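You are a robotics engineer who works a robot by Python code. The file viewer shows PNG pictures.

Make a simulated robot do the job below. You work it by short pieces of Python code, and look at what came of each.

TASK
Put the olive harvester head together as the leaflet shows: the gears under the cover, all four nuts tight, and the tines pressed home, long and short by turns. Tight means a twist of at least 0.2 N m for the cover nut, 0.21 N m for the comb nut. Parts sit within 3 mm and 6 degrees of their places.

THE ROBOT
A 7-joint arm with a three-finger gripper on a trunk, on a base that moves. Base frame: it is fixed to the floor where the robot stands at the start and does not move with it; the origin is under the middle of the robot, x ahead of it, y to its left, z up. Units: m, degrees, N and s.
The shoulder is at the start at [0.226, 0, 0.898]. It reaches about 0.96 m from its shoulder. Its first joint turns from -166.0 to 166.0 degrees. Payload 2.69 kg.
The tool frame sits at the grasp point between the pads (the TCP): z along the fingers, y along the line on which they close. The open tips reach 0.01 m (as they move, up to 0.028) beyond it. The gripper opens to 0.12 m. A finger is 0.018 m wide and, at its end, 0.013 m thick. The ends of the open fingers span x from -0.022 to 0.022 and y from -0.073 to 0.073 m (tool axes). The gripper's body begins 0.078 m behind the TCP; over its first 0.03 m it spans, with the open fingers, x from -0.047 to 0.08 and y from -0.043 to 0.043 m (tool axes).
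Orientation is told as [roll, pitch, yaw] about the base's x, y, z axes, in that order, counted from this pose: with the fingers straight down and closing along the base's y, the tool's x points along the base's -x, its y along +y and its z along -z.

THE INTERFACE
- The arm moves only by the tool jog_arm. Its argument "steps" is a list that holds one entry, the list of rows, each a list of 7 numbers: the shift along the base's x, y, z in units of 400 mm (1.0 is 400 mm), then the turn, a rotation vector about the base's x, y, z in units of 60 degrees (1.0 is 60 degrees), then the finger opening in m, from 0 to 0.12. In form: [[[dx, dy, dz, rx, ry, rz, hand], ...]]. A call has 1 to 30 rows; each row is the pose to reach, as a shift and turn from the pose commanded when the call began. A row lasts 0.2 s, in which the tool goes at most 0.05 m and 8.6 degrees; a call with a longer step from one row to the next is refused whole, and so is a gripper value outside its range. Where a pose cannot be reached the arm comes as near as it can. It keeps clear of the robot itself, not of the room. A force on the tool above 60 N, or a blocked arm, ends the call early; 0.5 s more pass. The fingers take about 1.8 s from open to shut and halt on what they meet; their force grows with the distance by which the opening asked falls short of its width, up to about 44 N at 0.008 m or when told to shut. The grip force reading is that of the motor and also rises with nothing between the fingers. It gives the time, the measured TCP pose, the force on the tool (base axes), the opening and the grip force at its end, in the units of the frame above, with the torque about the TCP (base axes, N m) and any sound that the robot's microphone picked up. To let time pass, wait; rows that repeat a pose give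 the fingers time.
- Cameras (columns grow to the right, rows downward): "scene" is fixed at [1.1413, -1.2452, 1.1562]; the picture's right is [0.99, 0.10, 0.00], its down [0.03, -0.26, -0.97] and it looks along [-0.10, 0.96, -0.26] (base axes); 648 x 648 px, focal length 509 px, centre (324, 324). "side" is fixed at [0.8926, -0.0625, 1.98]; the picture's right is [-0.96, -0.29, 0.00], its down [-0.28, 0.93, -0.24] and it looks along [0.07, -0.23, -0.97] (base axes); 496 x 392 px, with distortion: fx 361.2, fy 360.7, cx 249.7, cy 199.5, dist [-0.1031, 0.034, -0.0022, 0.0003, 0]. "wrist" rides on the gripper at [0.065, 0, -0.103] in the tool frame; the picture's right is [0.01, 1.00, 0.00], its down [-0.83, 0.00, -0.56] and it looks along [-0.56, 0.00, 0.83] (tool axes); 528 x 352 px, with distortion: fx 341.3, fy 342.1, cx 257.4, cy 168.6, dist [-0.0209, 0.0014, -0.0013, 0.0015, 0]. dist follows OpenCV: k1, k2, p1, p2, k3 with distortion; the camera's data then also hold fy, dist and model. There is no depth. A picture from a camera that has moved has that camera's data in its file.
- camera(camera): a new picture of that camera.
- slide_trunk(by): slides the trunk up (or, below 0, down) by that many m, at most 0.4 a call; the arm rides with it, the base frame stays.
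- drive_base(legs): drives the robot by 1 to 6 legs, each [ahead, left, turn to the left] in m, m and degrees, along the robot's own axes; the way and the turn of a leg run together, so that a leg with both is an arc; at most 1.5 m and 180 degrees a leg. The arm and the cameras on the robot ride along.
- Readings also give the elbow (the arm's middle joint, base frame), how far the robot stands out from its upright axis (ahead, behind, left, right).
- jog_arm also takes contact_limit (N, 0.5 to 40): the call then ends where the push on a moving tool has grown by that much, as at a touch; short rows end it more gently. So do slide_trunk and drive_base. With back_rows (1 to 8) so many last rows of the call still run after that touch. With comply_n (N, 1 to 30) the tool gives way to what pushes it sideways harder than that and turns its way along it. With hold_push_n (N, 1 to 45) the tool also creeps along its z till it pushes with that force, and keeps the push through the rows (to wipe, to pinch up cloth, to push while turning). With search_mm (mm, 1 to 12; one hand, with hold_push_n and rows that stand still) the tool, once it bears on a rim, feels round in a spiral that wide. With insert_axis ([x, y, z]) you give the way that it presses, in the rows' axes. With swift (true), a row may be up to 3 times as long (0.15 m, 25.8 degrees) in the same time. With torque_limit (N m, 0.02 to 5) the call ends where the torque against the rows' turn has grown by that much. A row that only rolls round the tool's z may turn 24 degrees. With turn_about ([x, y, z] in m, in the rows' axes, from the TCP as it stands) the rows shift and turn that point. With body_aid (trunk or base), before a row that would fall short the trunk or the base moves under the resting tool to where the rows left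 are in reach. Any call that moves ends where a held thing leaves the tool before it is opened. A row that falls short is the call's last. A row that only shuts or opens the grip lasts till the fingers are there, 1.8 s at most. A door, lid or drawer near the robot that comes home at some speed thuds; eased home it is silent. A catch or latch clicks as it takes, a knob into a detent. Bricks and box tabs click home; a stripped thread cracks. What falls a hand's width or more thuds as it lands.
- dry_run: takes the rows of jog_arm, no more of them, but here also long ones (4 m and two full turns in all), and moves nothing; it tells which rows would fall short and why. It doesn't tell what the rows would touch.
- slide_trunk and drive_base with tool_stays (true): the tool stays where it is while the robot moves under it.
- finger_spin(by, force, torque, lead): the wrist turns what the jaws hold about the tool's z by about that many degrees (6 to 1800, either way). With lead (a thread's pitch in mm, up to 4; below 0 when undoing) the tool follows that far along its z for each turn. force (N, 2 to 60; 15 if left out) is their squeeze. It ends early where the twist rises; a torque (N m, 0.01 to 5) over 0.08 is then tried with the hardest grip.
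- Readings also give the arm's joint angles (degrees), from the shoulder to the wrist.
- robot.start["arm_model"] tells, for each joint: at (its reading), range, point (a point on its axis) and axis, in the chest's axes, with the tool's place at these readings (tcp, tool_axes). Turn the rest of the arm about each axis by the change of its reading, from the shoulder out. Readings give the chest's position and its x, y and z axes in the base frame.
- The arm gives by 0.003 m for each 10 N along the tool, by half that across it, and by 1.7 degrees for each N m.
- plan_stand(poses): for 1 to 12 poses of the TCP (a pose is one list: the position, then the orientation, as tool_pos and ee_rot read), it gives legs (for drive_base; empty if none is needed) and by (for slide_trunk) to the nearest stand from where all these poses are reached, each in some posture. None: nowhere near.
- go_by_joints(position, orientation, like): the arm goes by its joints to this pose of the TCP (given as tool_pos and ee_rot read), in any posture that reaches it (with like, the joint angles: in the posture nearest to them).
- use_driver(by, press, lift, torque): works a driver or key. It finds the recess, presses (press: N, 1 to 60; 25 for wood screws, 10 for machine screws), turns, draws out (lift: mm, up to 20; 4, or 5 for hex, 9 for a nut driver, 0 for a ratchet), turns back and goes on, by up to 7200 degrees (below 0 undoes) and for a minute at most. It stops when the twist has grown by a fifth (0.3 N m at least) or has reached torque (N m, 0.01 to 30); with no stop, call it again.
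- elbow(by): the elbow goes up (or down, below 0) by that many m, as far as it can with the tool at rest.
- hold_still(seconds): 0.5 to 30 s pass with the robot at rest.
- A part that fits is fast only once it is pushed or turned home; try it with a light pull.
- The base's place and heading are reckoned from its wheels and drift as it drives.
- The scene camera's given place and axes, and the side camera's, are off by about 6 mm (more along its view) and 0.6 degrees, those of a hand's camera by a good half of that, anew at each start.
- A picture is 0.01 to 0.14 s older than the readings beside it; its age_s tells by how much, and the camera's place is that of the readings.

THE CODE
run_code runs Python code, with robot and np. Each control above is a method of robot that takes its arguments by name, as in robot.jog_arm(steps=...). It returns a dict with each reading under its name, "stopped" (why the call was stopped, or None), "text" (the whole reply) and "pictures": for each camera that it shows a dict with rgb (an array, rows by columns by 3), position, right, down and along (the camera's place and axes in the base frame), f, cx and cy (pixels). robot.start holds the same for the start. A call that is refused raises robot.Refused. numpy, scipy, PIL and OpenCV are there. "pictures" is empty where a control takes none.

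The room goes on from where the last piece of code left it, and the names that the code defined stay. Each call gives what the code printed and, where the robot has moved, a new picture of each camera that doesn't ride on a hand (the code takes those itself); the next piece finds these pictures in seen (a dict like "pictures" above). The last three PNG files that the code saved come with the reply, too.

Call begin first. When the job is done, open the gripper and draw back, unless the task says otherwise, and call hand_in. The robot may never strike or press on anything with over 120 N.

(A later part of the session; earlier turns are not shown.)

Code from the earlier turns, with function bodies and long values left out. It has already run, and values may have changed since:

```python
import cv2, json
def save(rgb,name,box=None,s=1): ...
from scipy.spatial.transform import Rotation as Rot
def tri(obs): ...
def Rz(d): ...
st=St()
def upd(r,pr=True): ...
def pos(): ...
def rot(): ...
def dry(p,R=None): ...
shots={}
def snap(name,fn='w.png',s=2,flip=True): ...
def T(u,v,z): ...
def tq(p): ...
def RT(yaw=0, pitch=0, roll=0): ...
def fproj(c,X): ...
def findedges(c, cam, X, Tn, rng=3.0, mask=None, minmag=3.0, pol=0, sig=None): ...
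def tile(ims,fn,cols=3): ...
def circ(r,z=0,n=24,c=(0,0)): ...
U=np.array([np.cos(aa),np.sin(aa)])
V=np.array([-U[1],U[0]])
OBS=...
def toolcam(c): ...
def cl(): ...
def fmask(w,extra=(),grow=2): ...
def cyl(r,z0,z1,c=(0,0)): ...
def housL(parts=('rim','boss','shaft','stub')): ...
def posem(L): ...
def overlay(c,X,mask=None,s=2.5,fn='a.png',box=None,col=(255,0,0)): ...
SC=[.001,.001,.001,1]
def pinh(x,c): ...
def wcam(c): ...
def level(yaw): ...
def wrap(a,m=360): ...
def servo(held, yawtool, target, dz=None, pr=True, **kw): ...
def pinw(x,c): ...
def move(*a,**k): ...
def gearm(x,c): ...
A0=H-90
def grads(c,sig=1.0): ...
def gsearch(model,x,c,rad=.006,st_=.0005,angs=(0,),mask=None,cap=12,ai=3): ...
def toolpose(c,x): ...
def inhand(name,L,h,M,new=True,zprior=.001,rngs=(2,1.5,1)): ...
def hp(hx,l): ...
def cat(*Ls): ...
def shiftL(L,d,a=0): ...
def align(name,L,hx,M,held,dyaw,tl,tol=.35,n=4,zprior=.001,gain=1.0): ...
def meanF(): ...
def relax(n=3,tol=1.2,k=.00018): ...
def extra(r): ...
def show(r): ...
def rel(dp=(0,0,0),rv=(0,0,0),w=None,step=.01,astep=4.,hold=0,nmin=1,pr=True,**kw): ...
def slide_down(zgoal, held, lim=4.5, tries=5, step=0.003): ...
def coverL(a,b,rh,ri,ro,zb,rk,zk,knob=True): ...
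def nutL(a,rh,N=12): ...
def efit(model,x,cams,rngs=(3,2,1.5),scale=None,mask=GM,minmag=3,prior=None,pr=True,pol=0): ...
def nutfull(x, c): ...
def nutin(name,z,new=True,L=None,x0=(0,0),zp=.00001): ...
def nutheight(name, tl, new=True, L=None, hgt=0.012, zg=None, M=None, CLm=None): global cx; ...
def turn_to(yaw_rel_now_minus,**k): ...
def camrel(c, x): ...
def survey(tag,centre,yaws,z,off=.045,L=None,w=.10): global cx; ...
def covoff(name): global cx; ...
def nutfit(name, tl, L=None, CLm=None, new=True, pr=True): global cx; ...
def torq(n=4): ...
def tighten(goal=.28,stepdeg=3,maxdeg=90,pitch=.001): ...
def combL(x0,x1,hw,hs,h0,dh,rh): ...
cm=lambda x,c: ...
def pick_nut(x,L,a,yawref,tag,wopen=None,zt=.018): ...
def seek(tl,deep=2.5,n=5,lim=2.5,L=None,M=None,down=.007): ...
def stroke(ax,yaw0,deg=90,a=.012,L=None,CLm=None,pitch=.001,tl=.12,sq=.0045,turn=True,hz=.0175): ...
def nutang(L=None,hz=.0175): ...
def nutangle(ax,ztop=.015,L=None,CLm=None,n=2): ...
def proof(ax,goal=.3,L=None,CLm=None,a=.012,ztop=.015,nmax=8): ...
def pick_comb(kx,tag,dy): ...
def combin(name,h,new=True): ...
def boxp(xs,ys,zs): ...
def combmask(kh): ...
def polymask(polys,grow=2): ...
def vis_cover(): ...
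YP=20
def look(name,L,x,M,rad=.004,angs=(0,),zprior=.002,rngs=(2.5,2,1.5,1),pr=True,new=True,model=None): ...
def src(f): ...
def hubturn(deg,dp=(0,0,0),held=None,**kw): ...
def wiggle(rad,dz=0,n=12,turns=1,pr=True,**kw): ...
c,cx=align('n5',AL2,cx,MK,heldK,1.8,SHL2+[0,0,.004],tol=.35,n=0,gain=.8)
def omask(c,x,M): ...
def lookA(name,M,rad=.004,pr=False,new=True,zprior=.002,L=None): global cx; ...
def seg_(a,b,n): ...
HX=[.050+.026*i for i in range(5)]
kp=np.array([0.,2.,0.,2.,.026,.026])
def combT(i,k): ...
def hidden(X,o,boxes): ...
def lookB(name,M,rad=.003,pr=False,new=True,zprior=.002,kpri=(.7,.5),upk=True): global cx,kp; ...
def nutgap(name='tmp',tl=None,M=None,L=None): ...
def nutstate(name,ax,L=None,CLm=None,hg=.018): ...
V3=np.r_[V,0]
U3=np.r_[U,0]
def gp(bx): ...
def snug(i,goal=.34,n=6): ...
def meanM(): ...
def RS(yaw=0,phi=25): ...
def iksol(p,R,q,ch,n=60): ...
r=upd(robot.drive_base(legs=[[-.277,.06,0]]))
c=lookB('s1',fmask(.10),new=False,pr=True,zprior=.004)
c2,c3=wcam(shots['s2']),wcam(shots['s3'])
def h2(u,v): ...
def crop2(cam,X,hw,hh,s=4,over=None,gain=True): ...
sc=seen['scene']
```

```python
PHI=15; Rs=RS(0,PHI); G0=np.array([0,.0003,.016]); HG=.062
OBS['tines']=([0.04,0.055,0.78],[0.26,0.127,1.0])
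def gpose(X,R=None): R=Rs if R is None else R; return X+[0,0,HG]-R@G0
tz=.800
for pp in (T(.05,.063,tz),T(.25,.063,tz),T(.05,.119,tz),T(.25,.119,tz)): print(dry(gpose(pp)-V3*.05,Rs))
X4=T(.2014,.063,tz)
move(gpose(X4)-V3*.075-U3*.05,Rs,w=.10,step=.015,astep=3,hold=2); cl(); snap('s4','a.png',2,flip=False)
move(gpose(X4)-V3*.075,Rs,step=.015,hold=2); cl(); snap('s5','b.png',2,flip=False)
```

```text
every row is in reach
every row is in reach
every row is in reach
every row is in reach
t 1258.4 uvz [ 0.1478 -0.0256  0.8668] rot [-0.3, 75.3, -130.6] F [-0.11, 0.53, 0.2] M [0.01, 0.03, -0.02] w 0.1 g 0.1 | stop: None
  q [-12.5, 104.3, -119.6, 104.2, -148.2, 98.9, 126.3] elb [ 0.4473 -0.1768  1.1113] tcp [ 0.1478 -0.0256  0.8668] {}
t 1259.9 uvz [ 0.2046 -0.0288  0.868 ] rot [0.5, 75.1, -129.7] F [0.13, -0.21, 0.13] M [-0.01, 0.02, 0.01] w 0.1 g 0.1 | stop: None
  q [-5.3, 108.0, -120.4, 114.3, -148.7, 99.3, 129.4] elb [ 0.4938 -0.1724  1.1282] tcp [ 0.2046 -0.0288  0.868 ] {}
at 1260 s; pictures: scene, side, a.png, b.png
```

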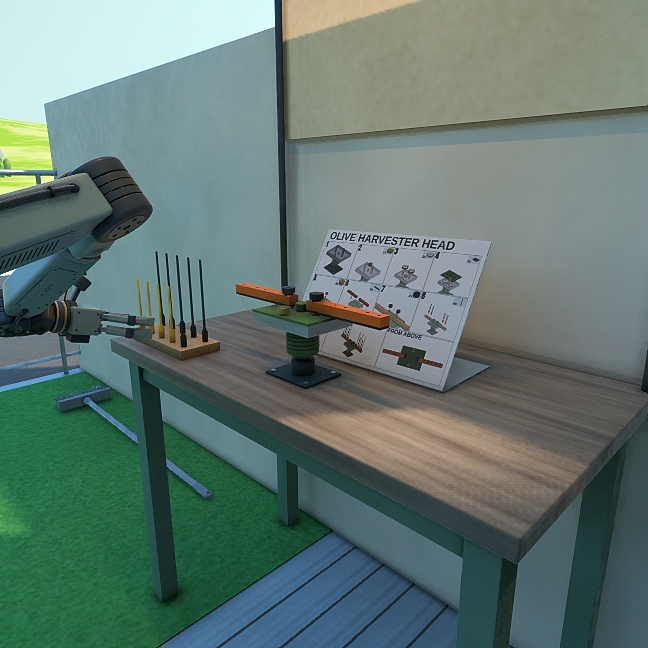

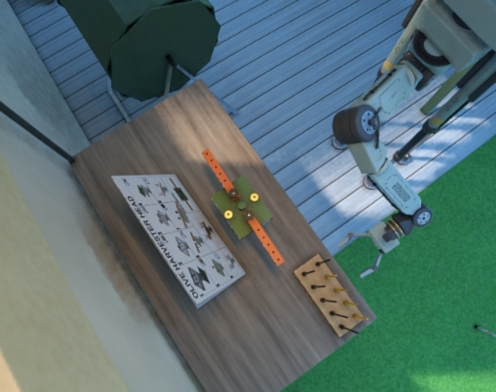

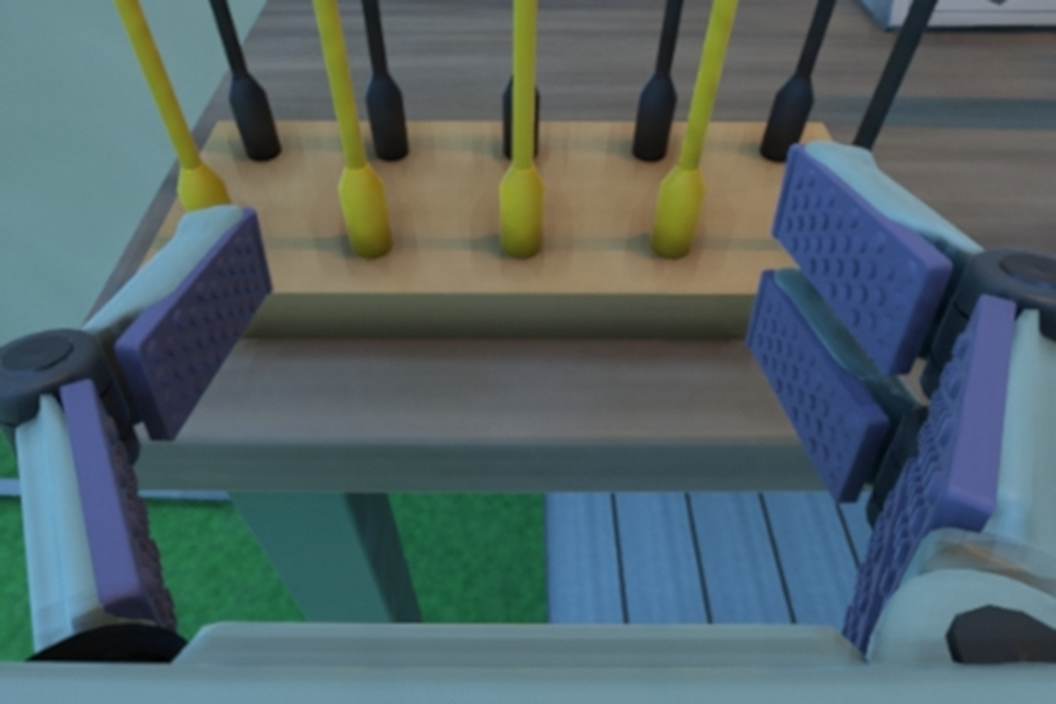

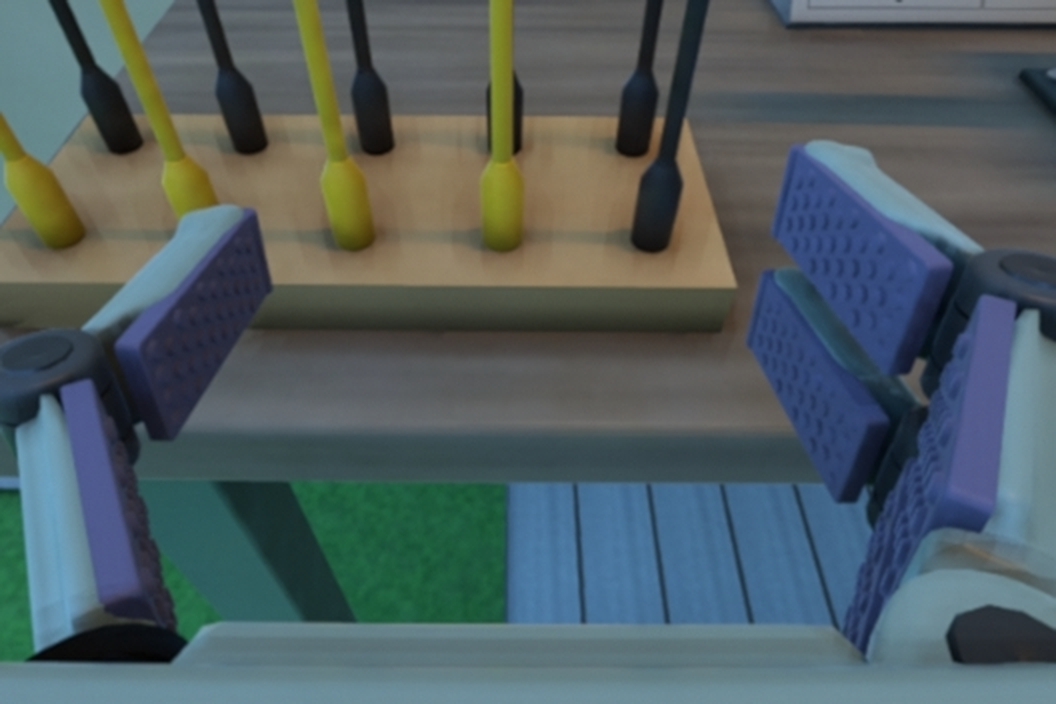

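```python
TD=dict(rc=.0065,hc=.024,hj=.032,rr=.003)
def tinepts(X,a,o,hrod=(.036,.10),nrod=10,d=None,arc=True,cone=True,pin=None):
    # silhouette of a tine whose collar bottom centre is X, axis a, seen from o
    d=d or TD; a=a/np.linalg.norm(a); w=X-o; s=np.cross(w,a); s/=np.linalg.norm(s); f=np.cross(s,a); f*= -np.sign(f@w)  # f toward the camera
    P=[];Tn=[]
    for sg in (1,-1):
        for h in np.linspace(.002,d['hc']-.003,6): P.append(X+a*h+sg*s*d['rc']); Tn.append(a)
        for h in np.linspace(*hrod,nrod): P.append(X+a*h+sg*s*d['rr']); Tn.append(a)
        if pin:
            for h in np.linspace(pin[1],pin[2],pin[3]): P.append(X-a*h+sg*s*pin[0]); Tn.append(a)
        if cone:
            # silhouette of the cone
            k=(d['rc']-d['rr'])/(d['hj']-d['hc']); wv=X+a*(d['hc']+d['hj'])/2-o; te=-(wv@a)/abs(wv@f)
            cs=np.clip(-k*te,-.95,.95); n=f*cs+sg*s*np.sqrt(1-cs*cs)
            p0=X+a*d['hc']+n*d['rc']; p1=X+a*d['hj']+n*d['rr']
            for t in (.25,.5,.75): P.append(p0+(p1-p0)*t); Tn.append((p1-p0)/np.linalg.norm(p1-p0))
    if arc:
        for t in np.radians(np.linspace(-65,65,9)): P.append(X+d['rc']*(f*np.cos(t)+s*np.sin(t))); Tn.append(-f*np.sin(t)+s*np.cos(t))
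    return np.array(P),np.array(Tn)
RK=dict(dv=.055,pu=.05,u0=-.025,u1=.2265,v0=-.0235,v1=.080)
inrack={(i,j):True for i in range(5) for j in range(2)}
Z=np.array([0,0,1.])
def rackmodel(x,c,rk=None,d=None,hrod=(.036,.075),skip=()):
    rk=rk or RK; Q=Rz(x[3]); parts=[]
    for (i,j),v in inrack.items():
        if v and (i,j) not in skip: parts.append(tinepts(x[:3]+Q@np.array([i*rk['pu'],j*rk['dv'],0]),Z,c['position'],hrod,5,d))
    E=cat(seg_([rk['u0'],rk['v0'],0],[rk['u1'],rk['v0'],0],50),seg_([rk['u0'],rk['v1'],0],[rk['u1'],rk['v1'],0],40),seg_([rk['u0'],rk['v0'],0],[rk['u0'],rk['v1'],0],14),seg_([rk['u1'],rk['v0'],0],[rk['u1'],rk['v1'],0],14))
    parts.append((x[:3]+E[0]@Q.T,E[1]@Q.T)); return cat(*parts)
M10=fmask(.10); cams=[wcam(shots[n]) for n in ('s2','s3','s4','s5')]
rx=np.r_[T(.051,.063,.800),A0]; xs=[]
for c in cams:
    x=gsearch(rackmodel,rx,c,.006,.0005,(0,),M10); x=efit(rackmodel,x,[c],(3,2,1.5),SC,M10,prior=[.02,.02,.004,YP]); xs.append(x); print(tq(x),x[3]-A0)
keys=['dv','u0','u1','v0','v1']; dk=['rc','hc','hj','rr']
for i,c in enumerate(cams): c['idx']=i
def gm(y,c):
    rk=dict(RK); rk.update(zip(keys,y[16:21])); d=dict(zip(dk,y[21:25])); return rackmodel(y[4*c['idx']:4*c['idx']+4],c,rk,d)
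y=np.r_[np.concatenate(xs),[RK[k] for k in keys],[TD[k] for k in dk]]
y=efit(gm,y,cams,(3,2,1.5,1),SC*4+[.001]*9,M10,prior=[.02,.02,.005,5]*4+[.01]*9)
RK.update(zip(keys,y[16:21])); TD=dict(zip(dk,y[21:25])); print(RK,TD)
for i in range(4): print(tq(y[4*i:4*i+3]),y[4*i+3]-A0)
rx=y[12:16].copy()
def over2(c,X,fn,s=2): save(crop2(c,c['position']+c['along']*.2,264,176,s,X,False),fn)
over2(cams[3],gm(y,cams[3])[0],'a.png',3)
```

```text
fit [  0.5625  -0.0705   0.8029 -40.2933] n 394 med 0.29
[0.0519 0.0627 0.8029] -0.16382547086553956
fit [  0.5609  -0.0707   0.8009 -40.2916] n 377 med 0.28
[0.0508 0.0615 0.8009] -0.1621641572483128
fit [  0.5607  -0.0698   0.8022 -40.3518] n 318 med 0.31
[0.0501 0.0621 0.8022] -0.22227672640379836
fit [  0.5616  -0.0696   0.803  -40.3747] n 353 med 0.28
[0.0507 0.0627 0.803 ] -0.24518629890234678
fit [  0.5624  -0.0707   0.803  -40.4341   0.5607  -0.071    0.8009 -40.2558   0.5607  -0.0699   0.8022 -40.384    0.5615  -0.0697   0.8031 -40.4668
   0.0552  -0.0255   0.2249  -0.0225   0.0775   0.0066   0.0234   0.0321   0.0027] n 1500 med 0.16
{'dv': np.float64(0.05523925935724212), 'pu': 0.05, 'u0': np.float64(-0.02546690765265002), 'u1': np.float64(0.22489276871324834), 'v0': np.float64(-0.02252516560804437), 'v1': np.float64(0.07749664301302732)} {'rc': np.float64(0.006618892744053896), 'hc': np.float64(0.023369004425664613), 'hj': np.float64(0.032148818494201335), 'rr': np.float64(0.002728685660355224)}
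[0.052  0.0624 0.803 ] -0.3046375262766574
[0.0509 0.0612 0.8009] -0.12634225491851225
[0.0502 0.0619 0.8022] -0.254544009484448
[0.0507 0.0626 0.8031] -0.33732691436622275
at 1260 s; pictures: a.png
```

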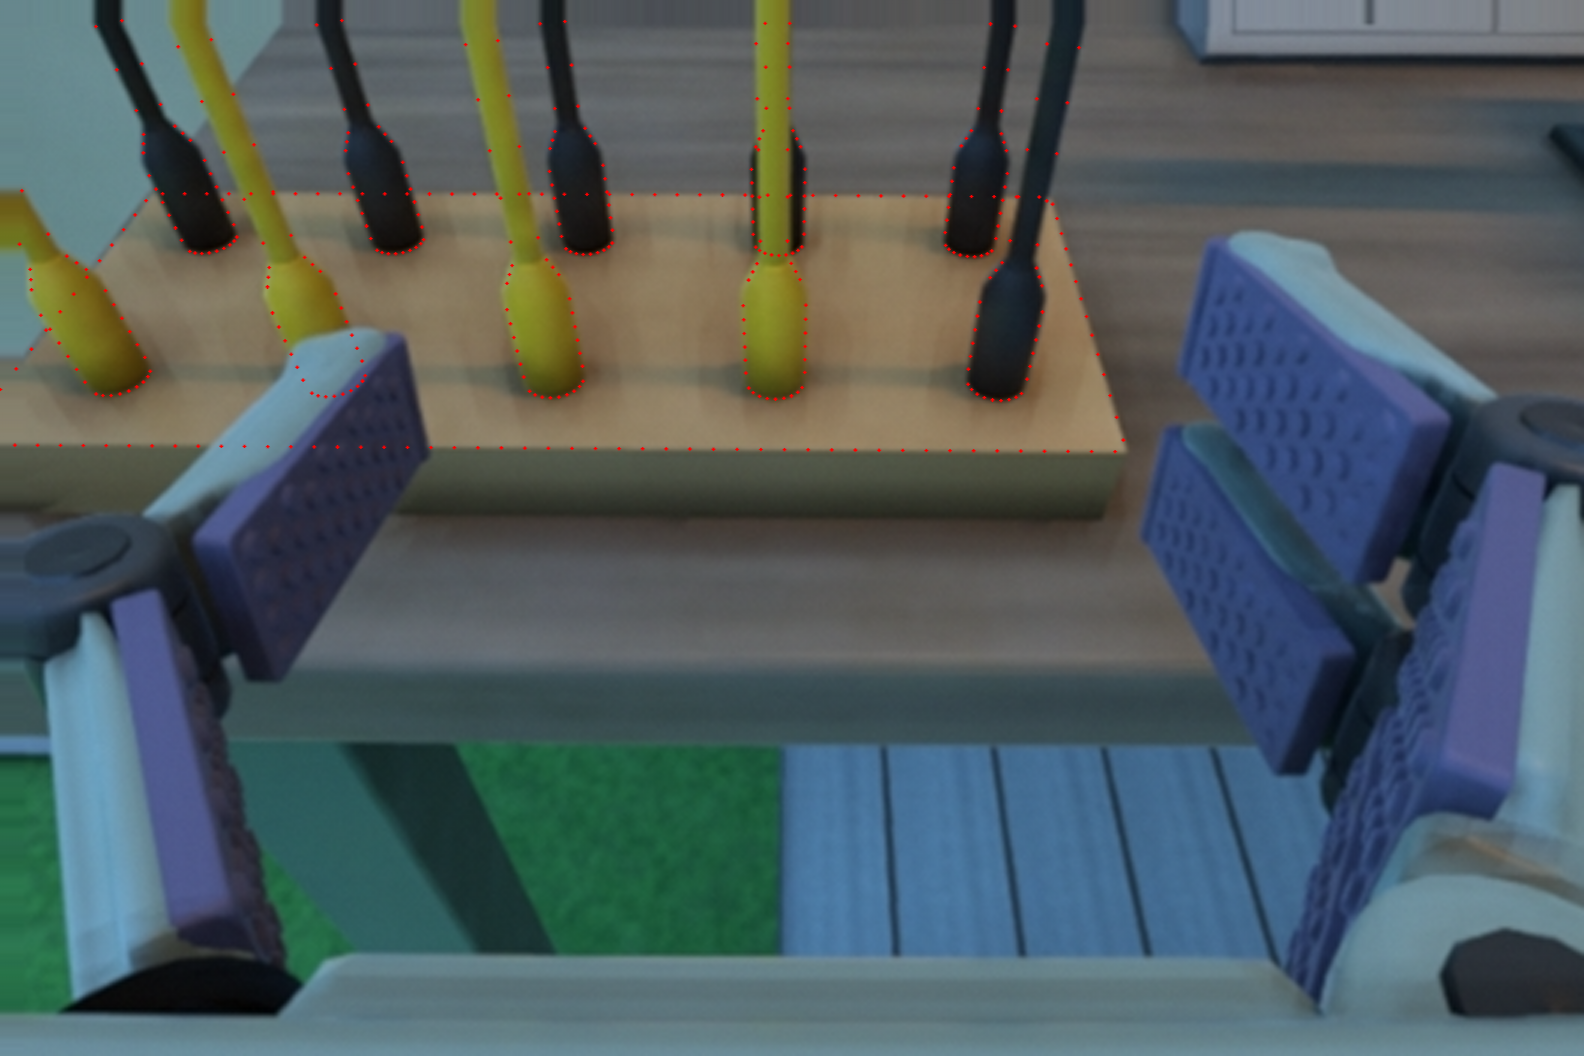

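```python
def rlook(name,rad=.003,new=True,skip=(),pr=False):
    global rx
    c=wcam(snap(name,None) if new else shots[name]); M=fmask(st.r['width'],grow=1); m=lambda x,c:rackmodel(x,c,skip=skip)
    x=gsearch(m,rx,c,rad,.0005,(0,),M); rx=efit(m,x,[c],(2.5,2,1.5,1),SC,M,prior=[.02,.02,.003,YP],pr=pr); st.X=m(rx,c)[0]; return c
def rpos(i,j): return hp(rx,[i*RK['pu'],j*RK['dv'],0])
def uvz(d): return np.r_[d[:2]@U,d[:2]@V,d[2]]
def goto(p,R,**kw):
    rv=Rot.from_matrix(R@rot().T).as_rotvec(degrees=True); return rel(p-pos(),rv,**kw)
def over2(c,X,fn,s=2):
    im=np.ascontiguousarray(cv2.resize(c['rgb'],None,fx=s,fy=s,interpolation=cv2.INTER_CUBIC))
    if X is not None:
        for q in fproj(c,X):
            if np.abs(q).max()<3000: cv2.circle(im,(int(((q[0]+.5)*s-.5)*8),int(((q[1]+.5)*s-.5)*8)),8,(255,0,0),-1,cv2.LINE_AA,3)
    save(im,fn)
i,j=3,0
goto(gpose(rpos(i,j))-V3*.035,Rs,w=.024,step=.01,hold=2); c=rlook('p1')
r=goto(gpose(rpos(i,j)),Rs,step=.005,hold=2,contact_limit=3); c=rlook('p2',pr=True)
e=gpose(rpos(i,j),c['tR'])-c['tp']; print(uvz(e)*1000)
over2(c,st.X,'a.png')
```

```text
t 1261.4 uvz [0.1991 0.0112 0.8654] rot [-0.5, 74.8, -130.3] F [0.22, 0.07, -0.33] M [0.01, -0.01, 0.01] w 0.024 g 0.1 | stop: None
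t 1263.4 uvz [0.2006 0.0458 0.8698] rot [0.9, 75.1, -129.1] F [0.49, 0.27, 0.04] M [0.01, 0.01, 0.01] w 0.024 g 0.0 | stop: None
fit [  0.5619  -0.0707   0.8032 -40.3458] n 210 med 0.2
[ 0.751   0.3329 -0.4724]
at 1263 s; pictures: scene, side, a.png
```

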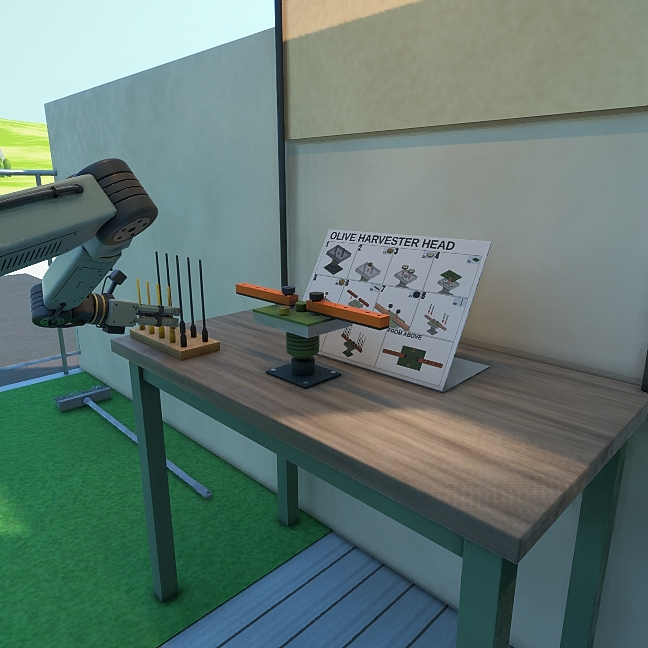

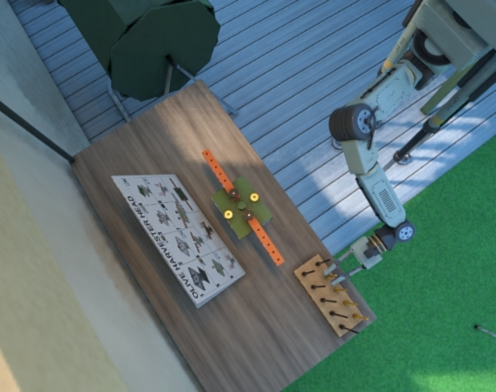

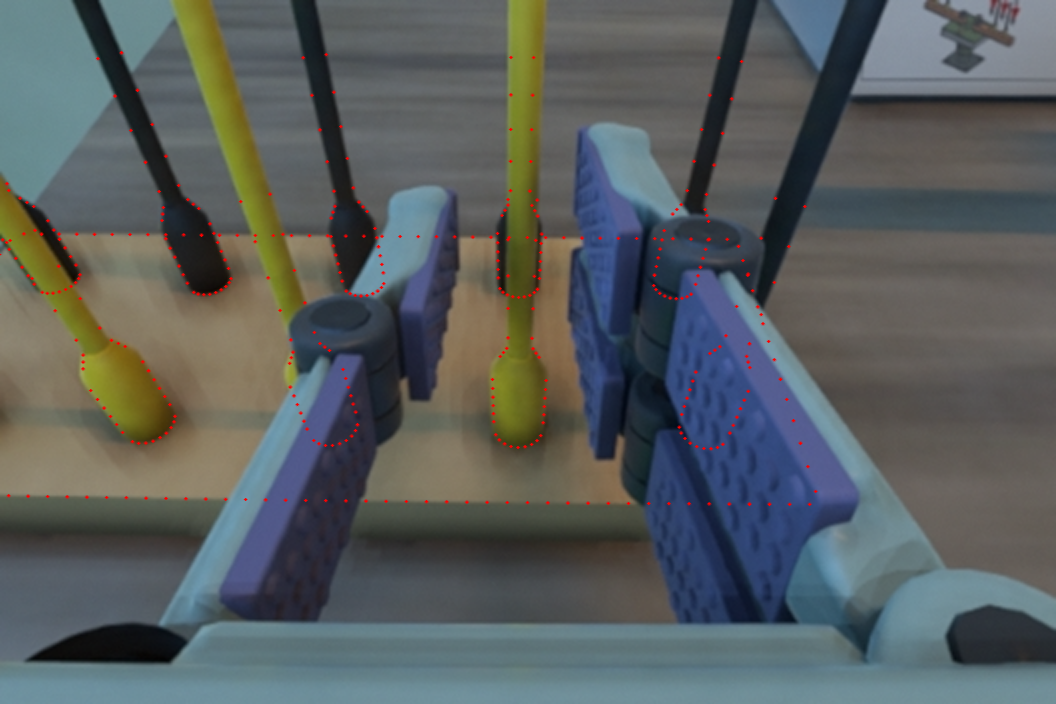

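```python
rel(e*.7,w=.012,hold=2,pr=False); c=rlook('p3'); e=gpose(rpos(i,j),c['tR'])-c['tp']; print(uvz(e)*1000)
Xt0=c['tR'].T@(rpos(i,j)-c['tp']); at0=c['tR'].T@Z; print(Xt0,at0); rx0=rx.copy()
r=rel(w=0.0,hold=2)
snap('p4','a.png',2,flip=False)
r=rel([0,0,.006],step=.0015,contact_limit=6)
if not r['stopped']: r=rel([0,0,.026],step=.003,contact_limit=6)
snap('p5','b.png',2,flip=False)
```

```text
[-0.004  -0.1918 -0.4808]
[-0.0604  0.      0.0319] [ 0.9664  0.004  -0.2571]
t 1266.0 uvz [0.2007 0.0469 0.8693] rot [1.1, 75.2, -129.3] F [0.45, -0.02, 0.09] M [-0.06, -0.06, -0.03] w 0.0057 g 42.2 | stop: None
t 1267.2 uvz [0.2012 0.0485 0.8738] rot [1.1, 74.8, -129.4] F [-0.5, -2.4, -0.7] M [-0.12, 0.06, 0.0] w 0.0057 g 42.0 | stop: None
t 1269.5 uvz [0.2014 0.0482 0.9015] rot [0.8, 75.1, -129.7] F [-1.2, -0.2, -0.4] M [-0.01, -0.03, -0.03] w 0.0057 g 42.6 | stop: None
at 1269 s; pictures: scene, side, a.png, b.png
```

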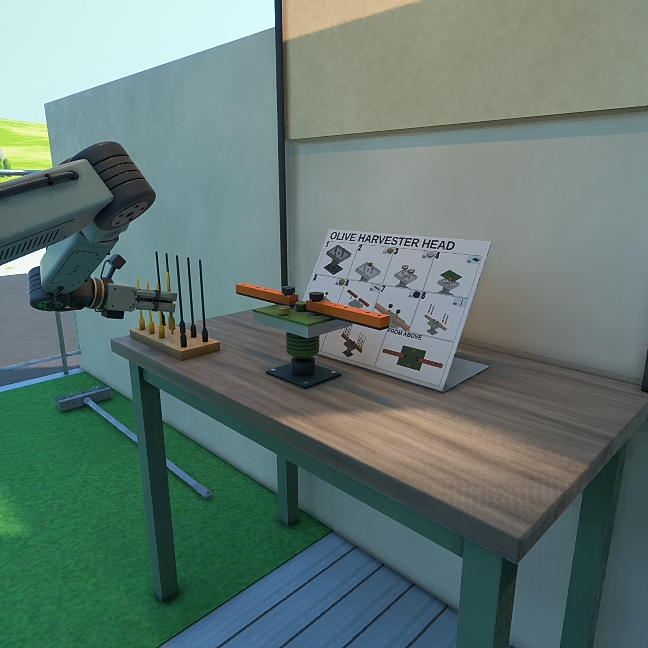

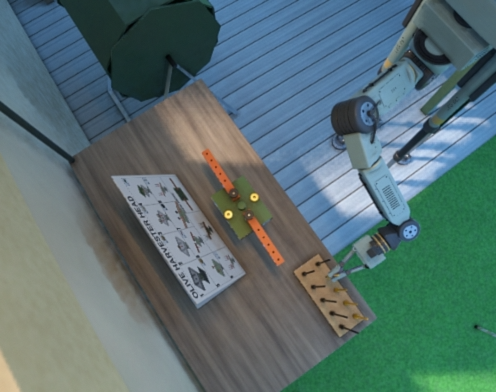

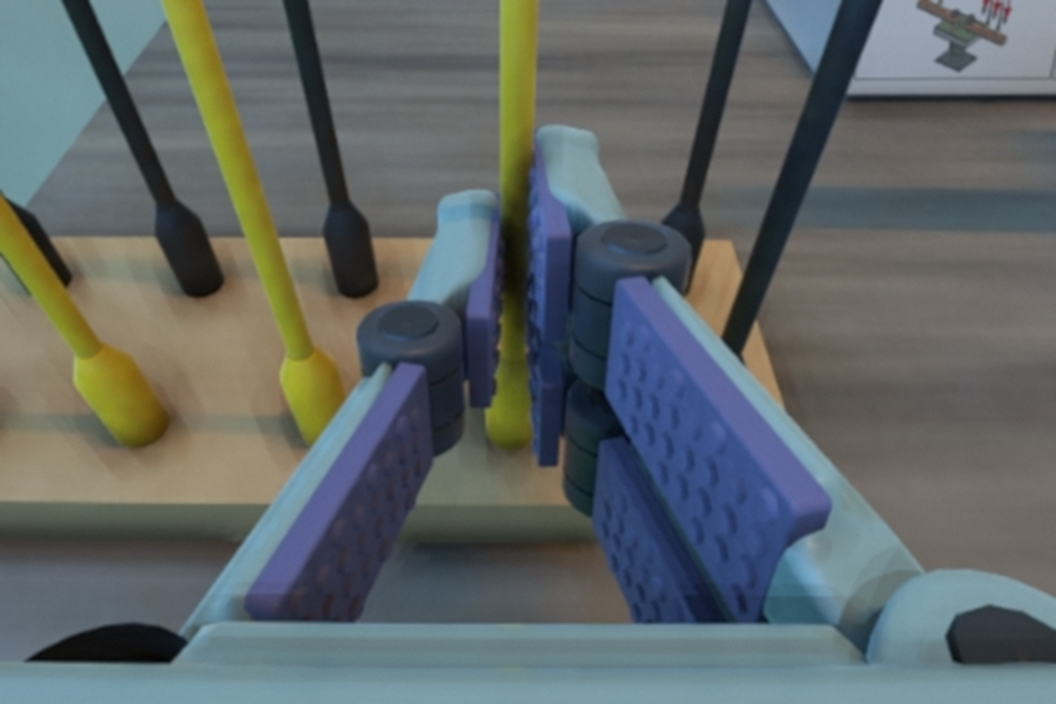

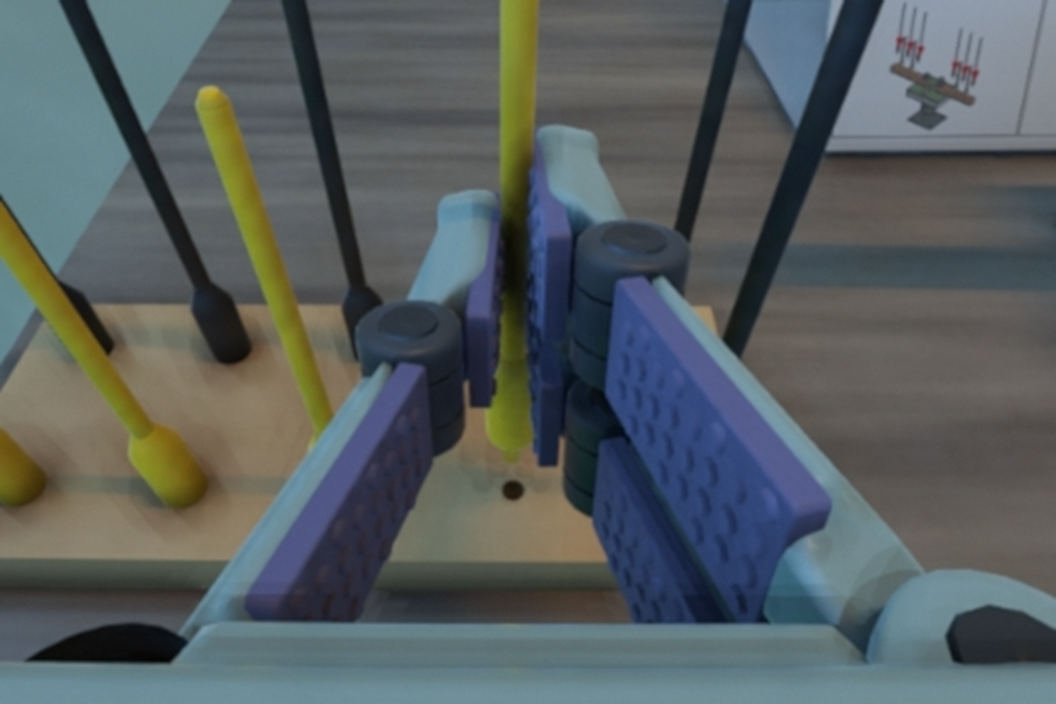

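```python
inrack[(3,0)]=False
c=rlook('p5',new=False,pr=True); print('rack moved',uvz(rx[:3]-rx0[:3])*1000)
rel(-V3*.055,step=.012,contact_limit=4); c=snap('p6',None); tc=toolcam(c)
pts=np.array([Xt0-at0*h+[0,y_,0] for h in np.arange(0,.0241,.002) for y_ in (-.005,.005)])
tile([crop2(tc,Xt0-at0*.005,25,30,14),crop2(tc,Xt0-at0*.005,25,30,14,over=np.vstack([pts,tinepts(Xt0,at0,tc['position'])[0]]))],'a.png',2)
save(cv2.resize(robot.camera(camera='scene')['pictures']['scene']['rgb'][235:375,90:220],None,fx=7,fy=7,interpolation=cv2.INTER_CUBIC),'b.png')
```

```text
fit [  0.5624  -0.0698   0.8027 -40.331 ] n 153 med 0.22
rack moved [0.4707 0.7668 0.0008]
t 1272.2 uvz [ 0.2004 -0.007   0.8992] rot [0.8, 75.1, -129.6] F [1.1, -0.1, 0.4] M [0.02, -0.02, 0.02] w 0.0057 g 42.8 | stop: None
at 1272 s; pictures: scene, side, a.png, b.png
```

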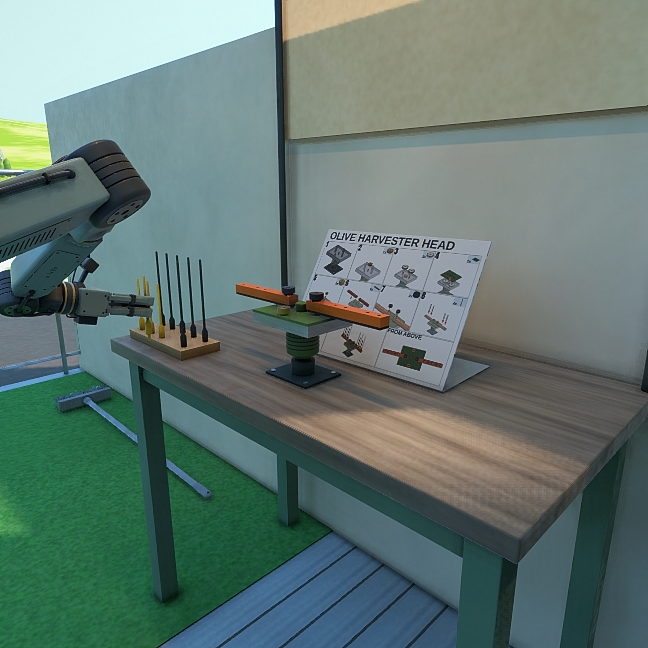

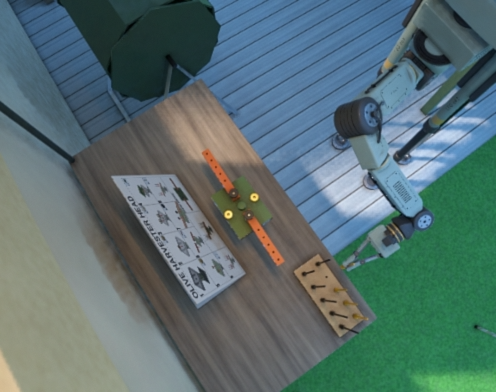

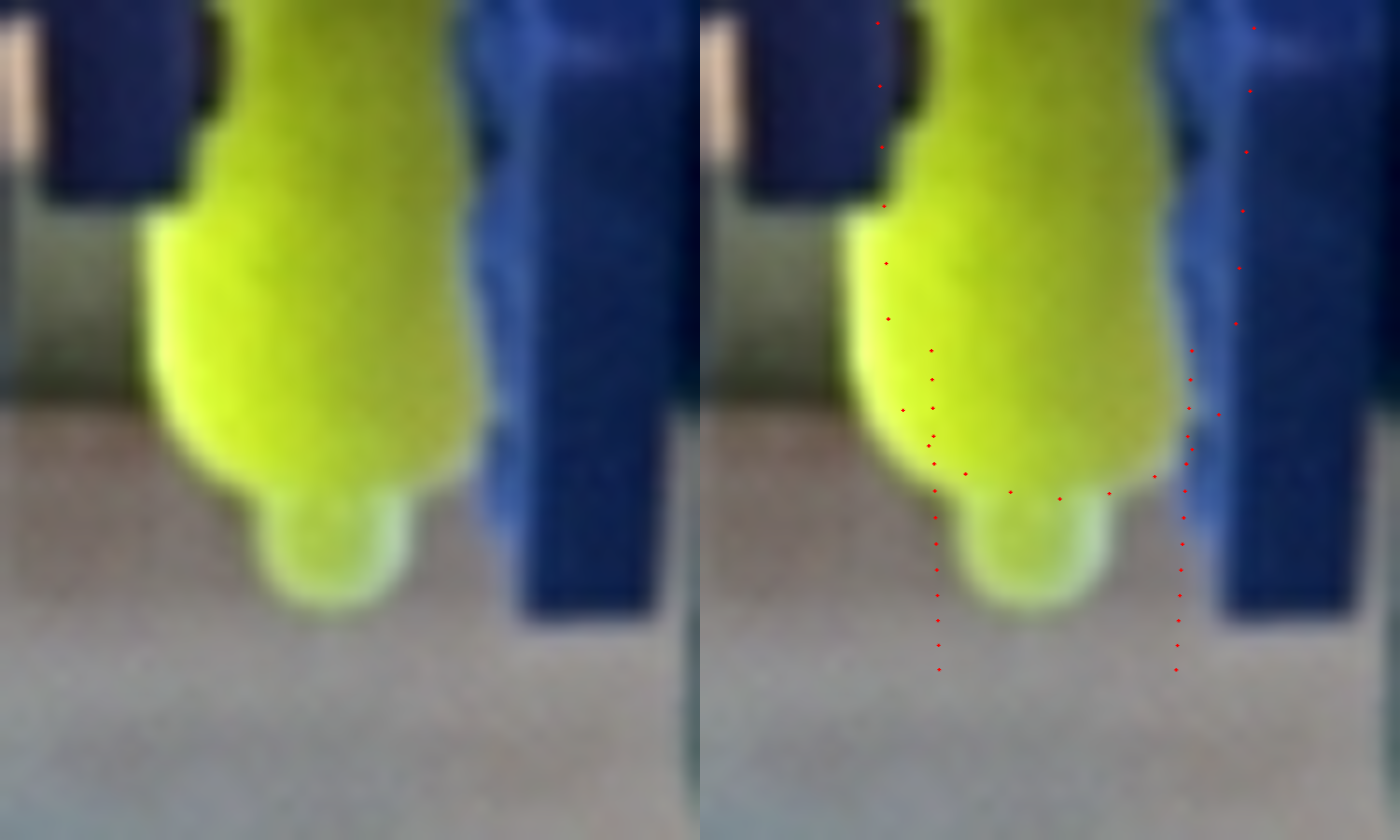

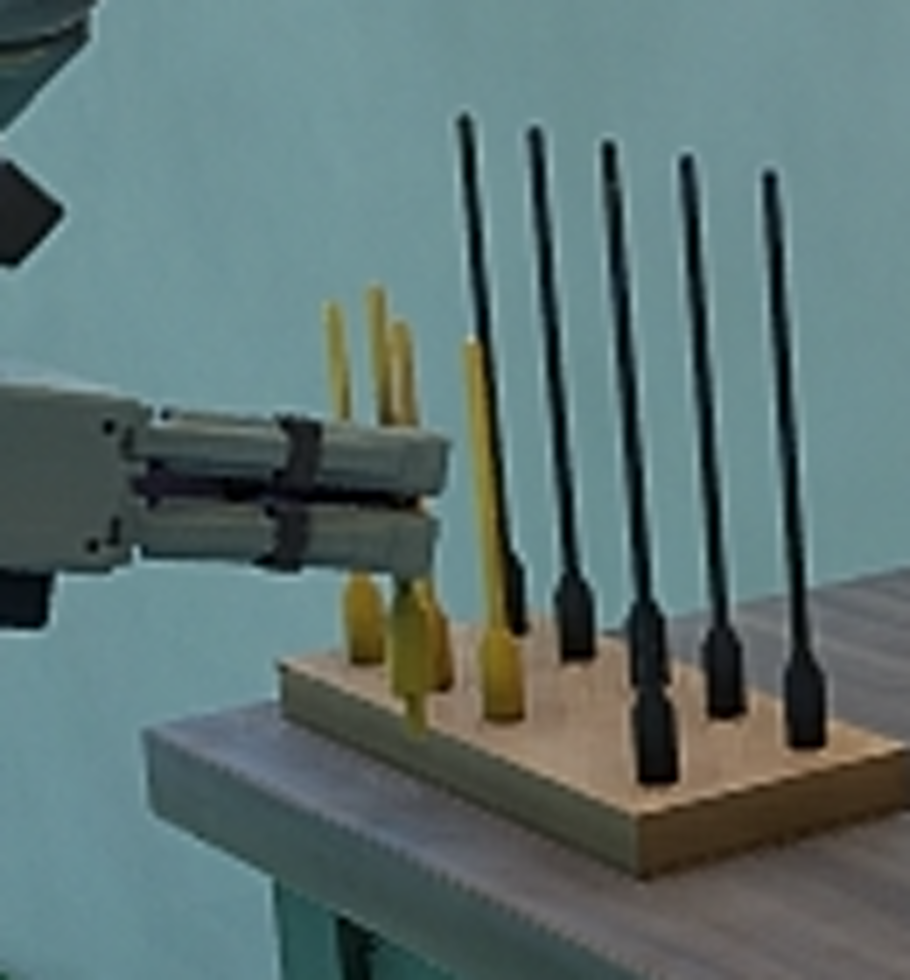

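```python
PL=.016; G0=np.array([0,-.0004,.016])
def tinein(name,X0,a0,new=True,pr=True):
    tc=toolcam(snap(name,None) if new else shots[name]); ey=np.array([0,1.,0]); ef=np.cross(a0,ey); ef/=np.linalg.norm(ef)
    def pose(x): a=a0+ey*x[2]; return X0+ey*x[0]+ef*x[1],a/np.linalg.norm(a)
    def m(x,c):
        X,a=pose(x); P,Tn=tinepts(X,a,c['position'],(.092,.112),6,cone=False)
        n=12; keep=np.ones(len(P),bool); yy=(P-X)@ey; hh=(P-X)@a
        keep&=~((hh<.03)&(yy>.004)); keep&=~((hh>.009)&(hh<.03))
        P,Tn=P[keep],Tn[keep]
        w=X-c['position']; s=np.cross(w,a); s/=np.linalg.norm(s); f=np.cross(s,a); f*=-np.sign(f@w); tt=np.radians(np.linspace(-90,90,9))
        A=X-a*(PL-.0012)+.0027*(np.outer(np.cos(tt),f)+np.outer(np.sin(tt),s)); B=-np.outer(np.sin(tt),f)+np.outer(np.cos(tt),s)
        return np.vstack([P,A]),np.vstack([Tn,B])
    best=None
    for y0 in (-.001,0,.001):
        x=efit(m,[y0,0,0],[tc],(2.5,2,1.5,1),[.001,.001,.01],None,minmag=2,prior=[.005,.002,.02],pr=False)
        E=findedges(tc,tc,*m(x,tc),1,None,2); sc=np.exp(-(((fproj(tc,m(x,tc)[0][E[0]])-E[1])*E[2]).sum(1)/.5)**2).sum()
        if best is None or sc>best[0]: best=(sc,x)
    x=best[1]; X,a=pose(x); st.tim=crop2(tc,X-a*.005,25,30,8,over=m(x,tc)[0])
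    if pr: print('  in hand dy,df,tilt',(x*[1000,1000,57.3]).round(2),'score',round(best[0],1),'of',len(m(x,tc)[0]))
    return X,a
Xt,at=tinein('p6',Xt0,at0,new=False); im0=st.tim
filled={}
def holepos(i,k): p,Q=combT(i,kp); return hp(cx,p+Q@np.array([HX[k],0,0]))
def tipw(c=None): return (pos()+rot()@(Xt-at*PL)) if c is None else c['tp']+c['tR']@(Xt-at*PL)
def upright(R=None):
    R=Rs if R is None else R; a=R@at; ax=np.cross(a,Z); return Rot.from_rotvec(ax).as_matrix()@R
def tipto(P,R=None,**kw):
    R=upright() if R is None else R; return goto(P-R@(Xt-at*PL),R,**kw)
def hlook(name,new=True,pr=False,rad=.003):
    M=fmask(st.r['width'],[boxp((-.085,.07),(-.008,.008),(.0,.045))] if st.w<.005 else [],grow=1)
    c=wcam(snap(name,None) if new else shots[name])
    for (i,k),ln in filled.items():
        P=holepos(i,k)
        for h0,h1,r_ in ((0,.032,.009),(.032,.08,.005),(.08,.11,.005)):
            X=P+cyl(r_,h0,h1); d=X-c['position']
            if ((d@c['along'])/np.linalg.norm(d,axis=1)).min()>.4: cv2.fillConvexPoly(M,cv2.convexHull(fproj(c,X).round().astype(np.int32)),0)
    st.M=M
    return lookB(name,M,rad=rad,new=False,pr=pr,kpri=(.5,.2))
hi,hk_=1,1
P=holepos(hi,hk_); print(tq(P))
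move(T(.30,.0,1.0),None,step=.025,pr=False); cl()
Rup=upright(); p=P+[0,0,.025]-Rup@(Xt-at*PL)
move(p-V3*.05,Rup,step=.025,pr=False); cl()
tipto(P+[0,0,.015],step=.012,hold=2,contact_limit=3); cl()
c=hlook('h1',pr=True,rad=.005); print(uvz(holepos(hi,hk_)-tipw(c))*1000,kp)
over2(c,st.X,'a.png'); save(im0,'b.png')
```

```text
in hand dy,df,tilt [-1.12  0.22  0.36] score 19.0 of 30
[0.4109 0.1717 0.939 ]
  q [20.3, 115.1, -99.1, 126.5, -146.1, 94.6, 113.5] elb [ 0.6377 -0.1947  1.1846] tcp [0.2999 0.0014 1.0016] {}
  q [41.2, 109.5, -89.9, 119.5, -150.1, 74.8, 95.4] elb [ 0.7539 -0.2367  1.1561] tcp [0.4133 0.103  1.0476] {}
t 1278.6 uvz [0.4114 0.1572 1.0343] rot [2.3, 75.3, -127.9] F [0.07, 0.59, 0.1] M [-0.02, 0.01, 0.0] w 0.0057 g 42.1 | stop: None
  q [37.0, 106.9, -93.3, 109.7, -152.5, 69.8, 93.3] elb [ 0.736  -0.2199  1.1398] tcp [0.4114 0.1572 1.0343] {}
fit [  0.9944  -0.2956   0.9125 -40.1854  -1.2879  -0.1062  -1.1585  -0.1868] n 36 med 0.28
[ -0.5642  -1.8571 -12.9868] [-1.2879 -0.1062 -1.1585 -0.1868  0.026   0.026 ]
at 1279 s; pictures: scene, side, a.png, b.png
```

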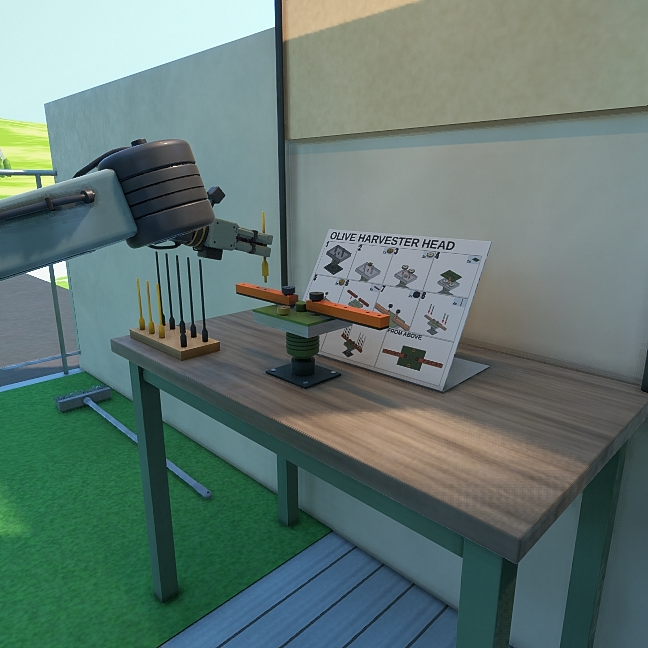

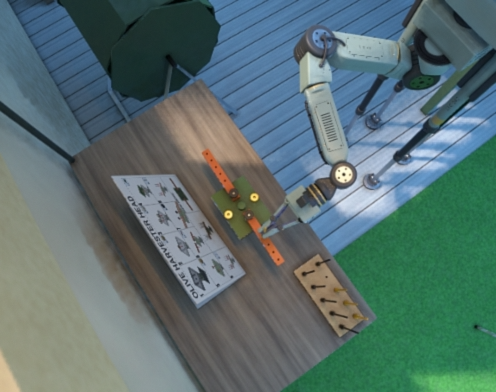

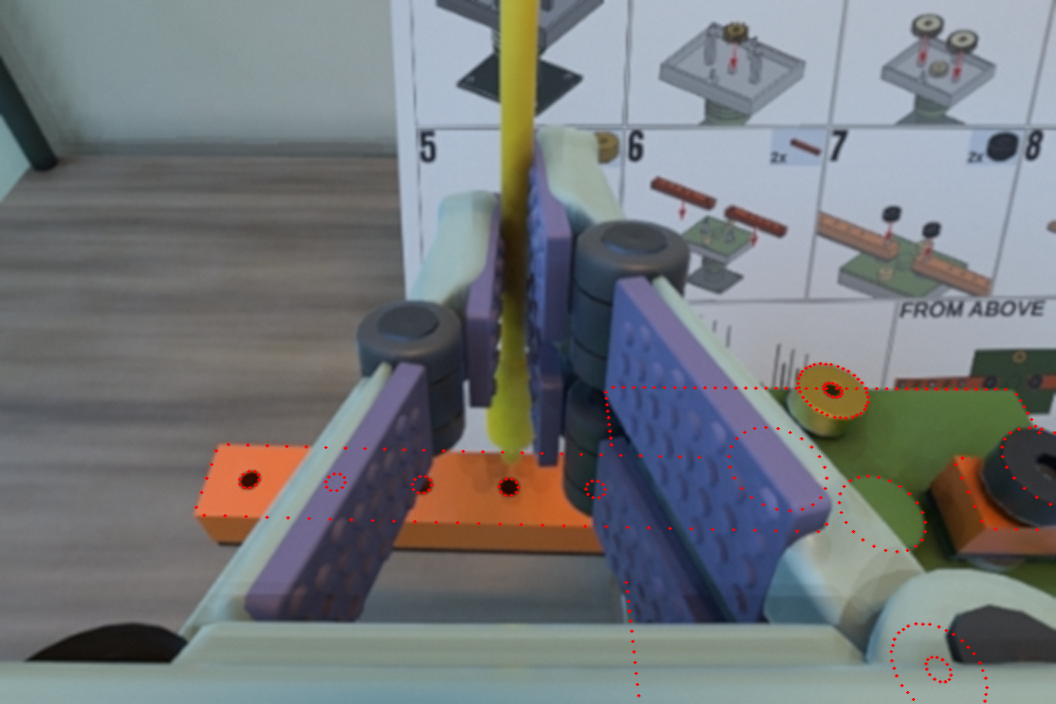

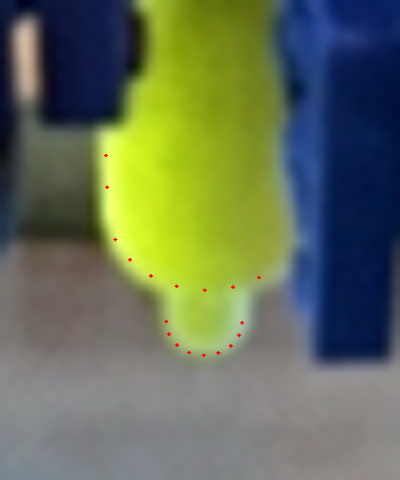

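```python
def pmask2(polys,grow=2):
    m=np.ones((352,528),np.uint8)
    for p in polys: cv2.fillPoly(m,[np.round((np.array(p,float)+.5)/2-.5).astype(np.int32)],0)
    return cv2.erode(m,np.ones((2*grow+1,2*grow+1),np.uint8))
MT=pmask2([[(438,200),(470,188),(500,192),(500,410),(466,410),(462,445),(432,458),(400,545),(358,625),(180,640),(345,405),(357,372),(357,315),(408,298),(425,265)],
 [(535,125),(598,128),(625,218),(690,240),(690,272),(670,288),(925,570),(1000,575),(1056,600),(1056,704),(612,704),(612,625),(593,515),(565,505),(562,468),(533,466),(526,300),(528,180)],
 [(498,0),(540,0),(535,440),(520,464),(500,464),(484,440),(484,405)],[(0,645),(100,620),(1056,620),(1056,704),(0,704)]],2)
def hlook(name,new=True,pr=False,rad=.003):
    M=MT.copy() if st.w<.005 else fmask(st.r['width'],grow=0)
    c=wcam(snap(name,None) if new else shots[name])
    for (i,k),ln in filled.items():
        P=holepos(i,k)
        for h0,h1,r_ in ((0,.032,.0085),(.032,.08,.0045),(.08,.11,.0045)):
            X=P+cyl(r_,h0,h1); d=X-c['position']
            if ((d@c['along'])/np.linalg.norm(d,axis=1)).min()>.4: cv2.fillConvexPoly(M,cv2.convexHull(fproj(c,X).round().astype(np.int32)),0)
    st.M=M
    return lookB(name,M,rad=rad,new=False,pr=pr,kpri=(.5,.2))
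KO=cat(seg_([-.0167,.012,0],[.167,.012,0],70),seg_([-.0167,-.012,0],[.167,-.012,0],70),seg_([-.0167,-.012,0],[-.0167,.012,0],7),seg_([.167,-.012,0],[.167,.012,0],7))
KH=[circ(.0029,0,14,(h,0)) for h in HX]; KD=cat(KO,*KH); KM=[KD,KD]
c=hlook('h1',new=False,pr=True); c=hlook('h1',new=False,pr=True); print(uvz(holepos(hi,hk_)-tipw(c))*1000,kp)
def herr(name='h',pr=True):
    c=hlook(name); e=holepos(hi,hk_)-tipw(c); a=c['tR']@at
    if pr: print('  hole - tip (u,v,z)',(uvz(e)*1000).round(2),'lean',(uvz(a)[:2]*57.3).round(1),'k',kp[:4].round(1))
    st.c=c; return e
e=holepos(hi,hk_)-tipw(c)
rel(e+[0,0,.004],step=.003,hold=2,contact_limit=3); e=herr('h2')
Xt,at=tinein('h2',Xt0,at0,new=False)
P=holepos(hi,hk_); tile([crop2(st.c,P,30,30,10),crop2(st.c,P,30,30,10,over=st.X)],'a.png',2)
```

```text
fit [  0.9945  -0.2956   0.9123 -40.0433  -1.4149  -0.0723  -1.2753  -0.276 ] n 184 med 0.21
fit [  0.9946  -0.2956   0.9122 -40.0113  -1.5479  -0.0379  -1.2881  -0.3287] n 185 med 0.2
[ -0.4659  -1.8944 -13.0983] [-1.5479 -0.0379 -1.2881 -0.3287  0.026   0.026 ]
t 1280.0 uvz [0.4093 0.1551 1.026 ] rot [2.3, 75.3, -128.0] F [-0.12, -0.09, -0.13] M [0.01, 0.0, -0.04] w 0.0057 g 42.1 | stop: None
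  hole - tip (u,v,z) [ 0.74 -0.68 -4.62] lean [ 0.  -0.2] k [-1.7  0.  -1.3 -0.4]
  in hand dy,df,tilt [-1.03 -0.77  0.41] score 14.2 of 30
at 1280 s; pictures: scene, side, a.png
```

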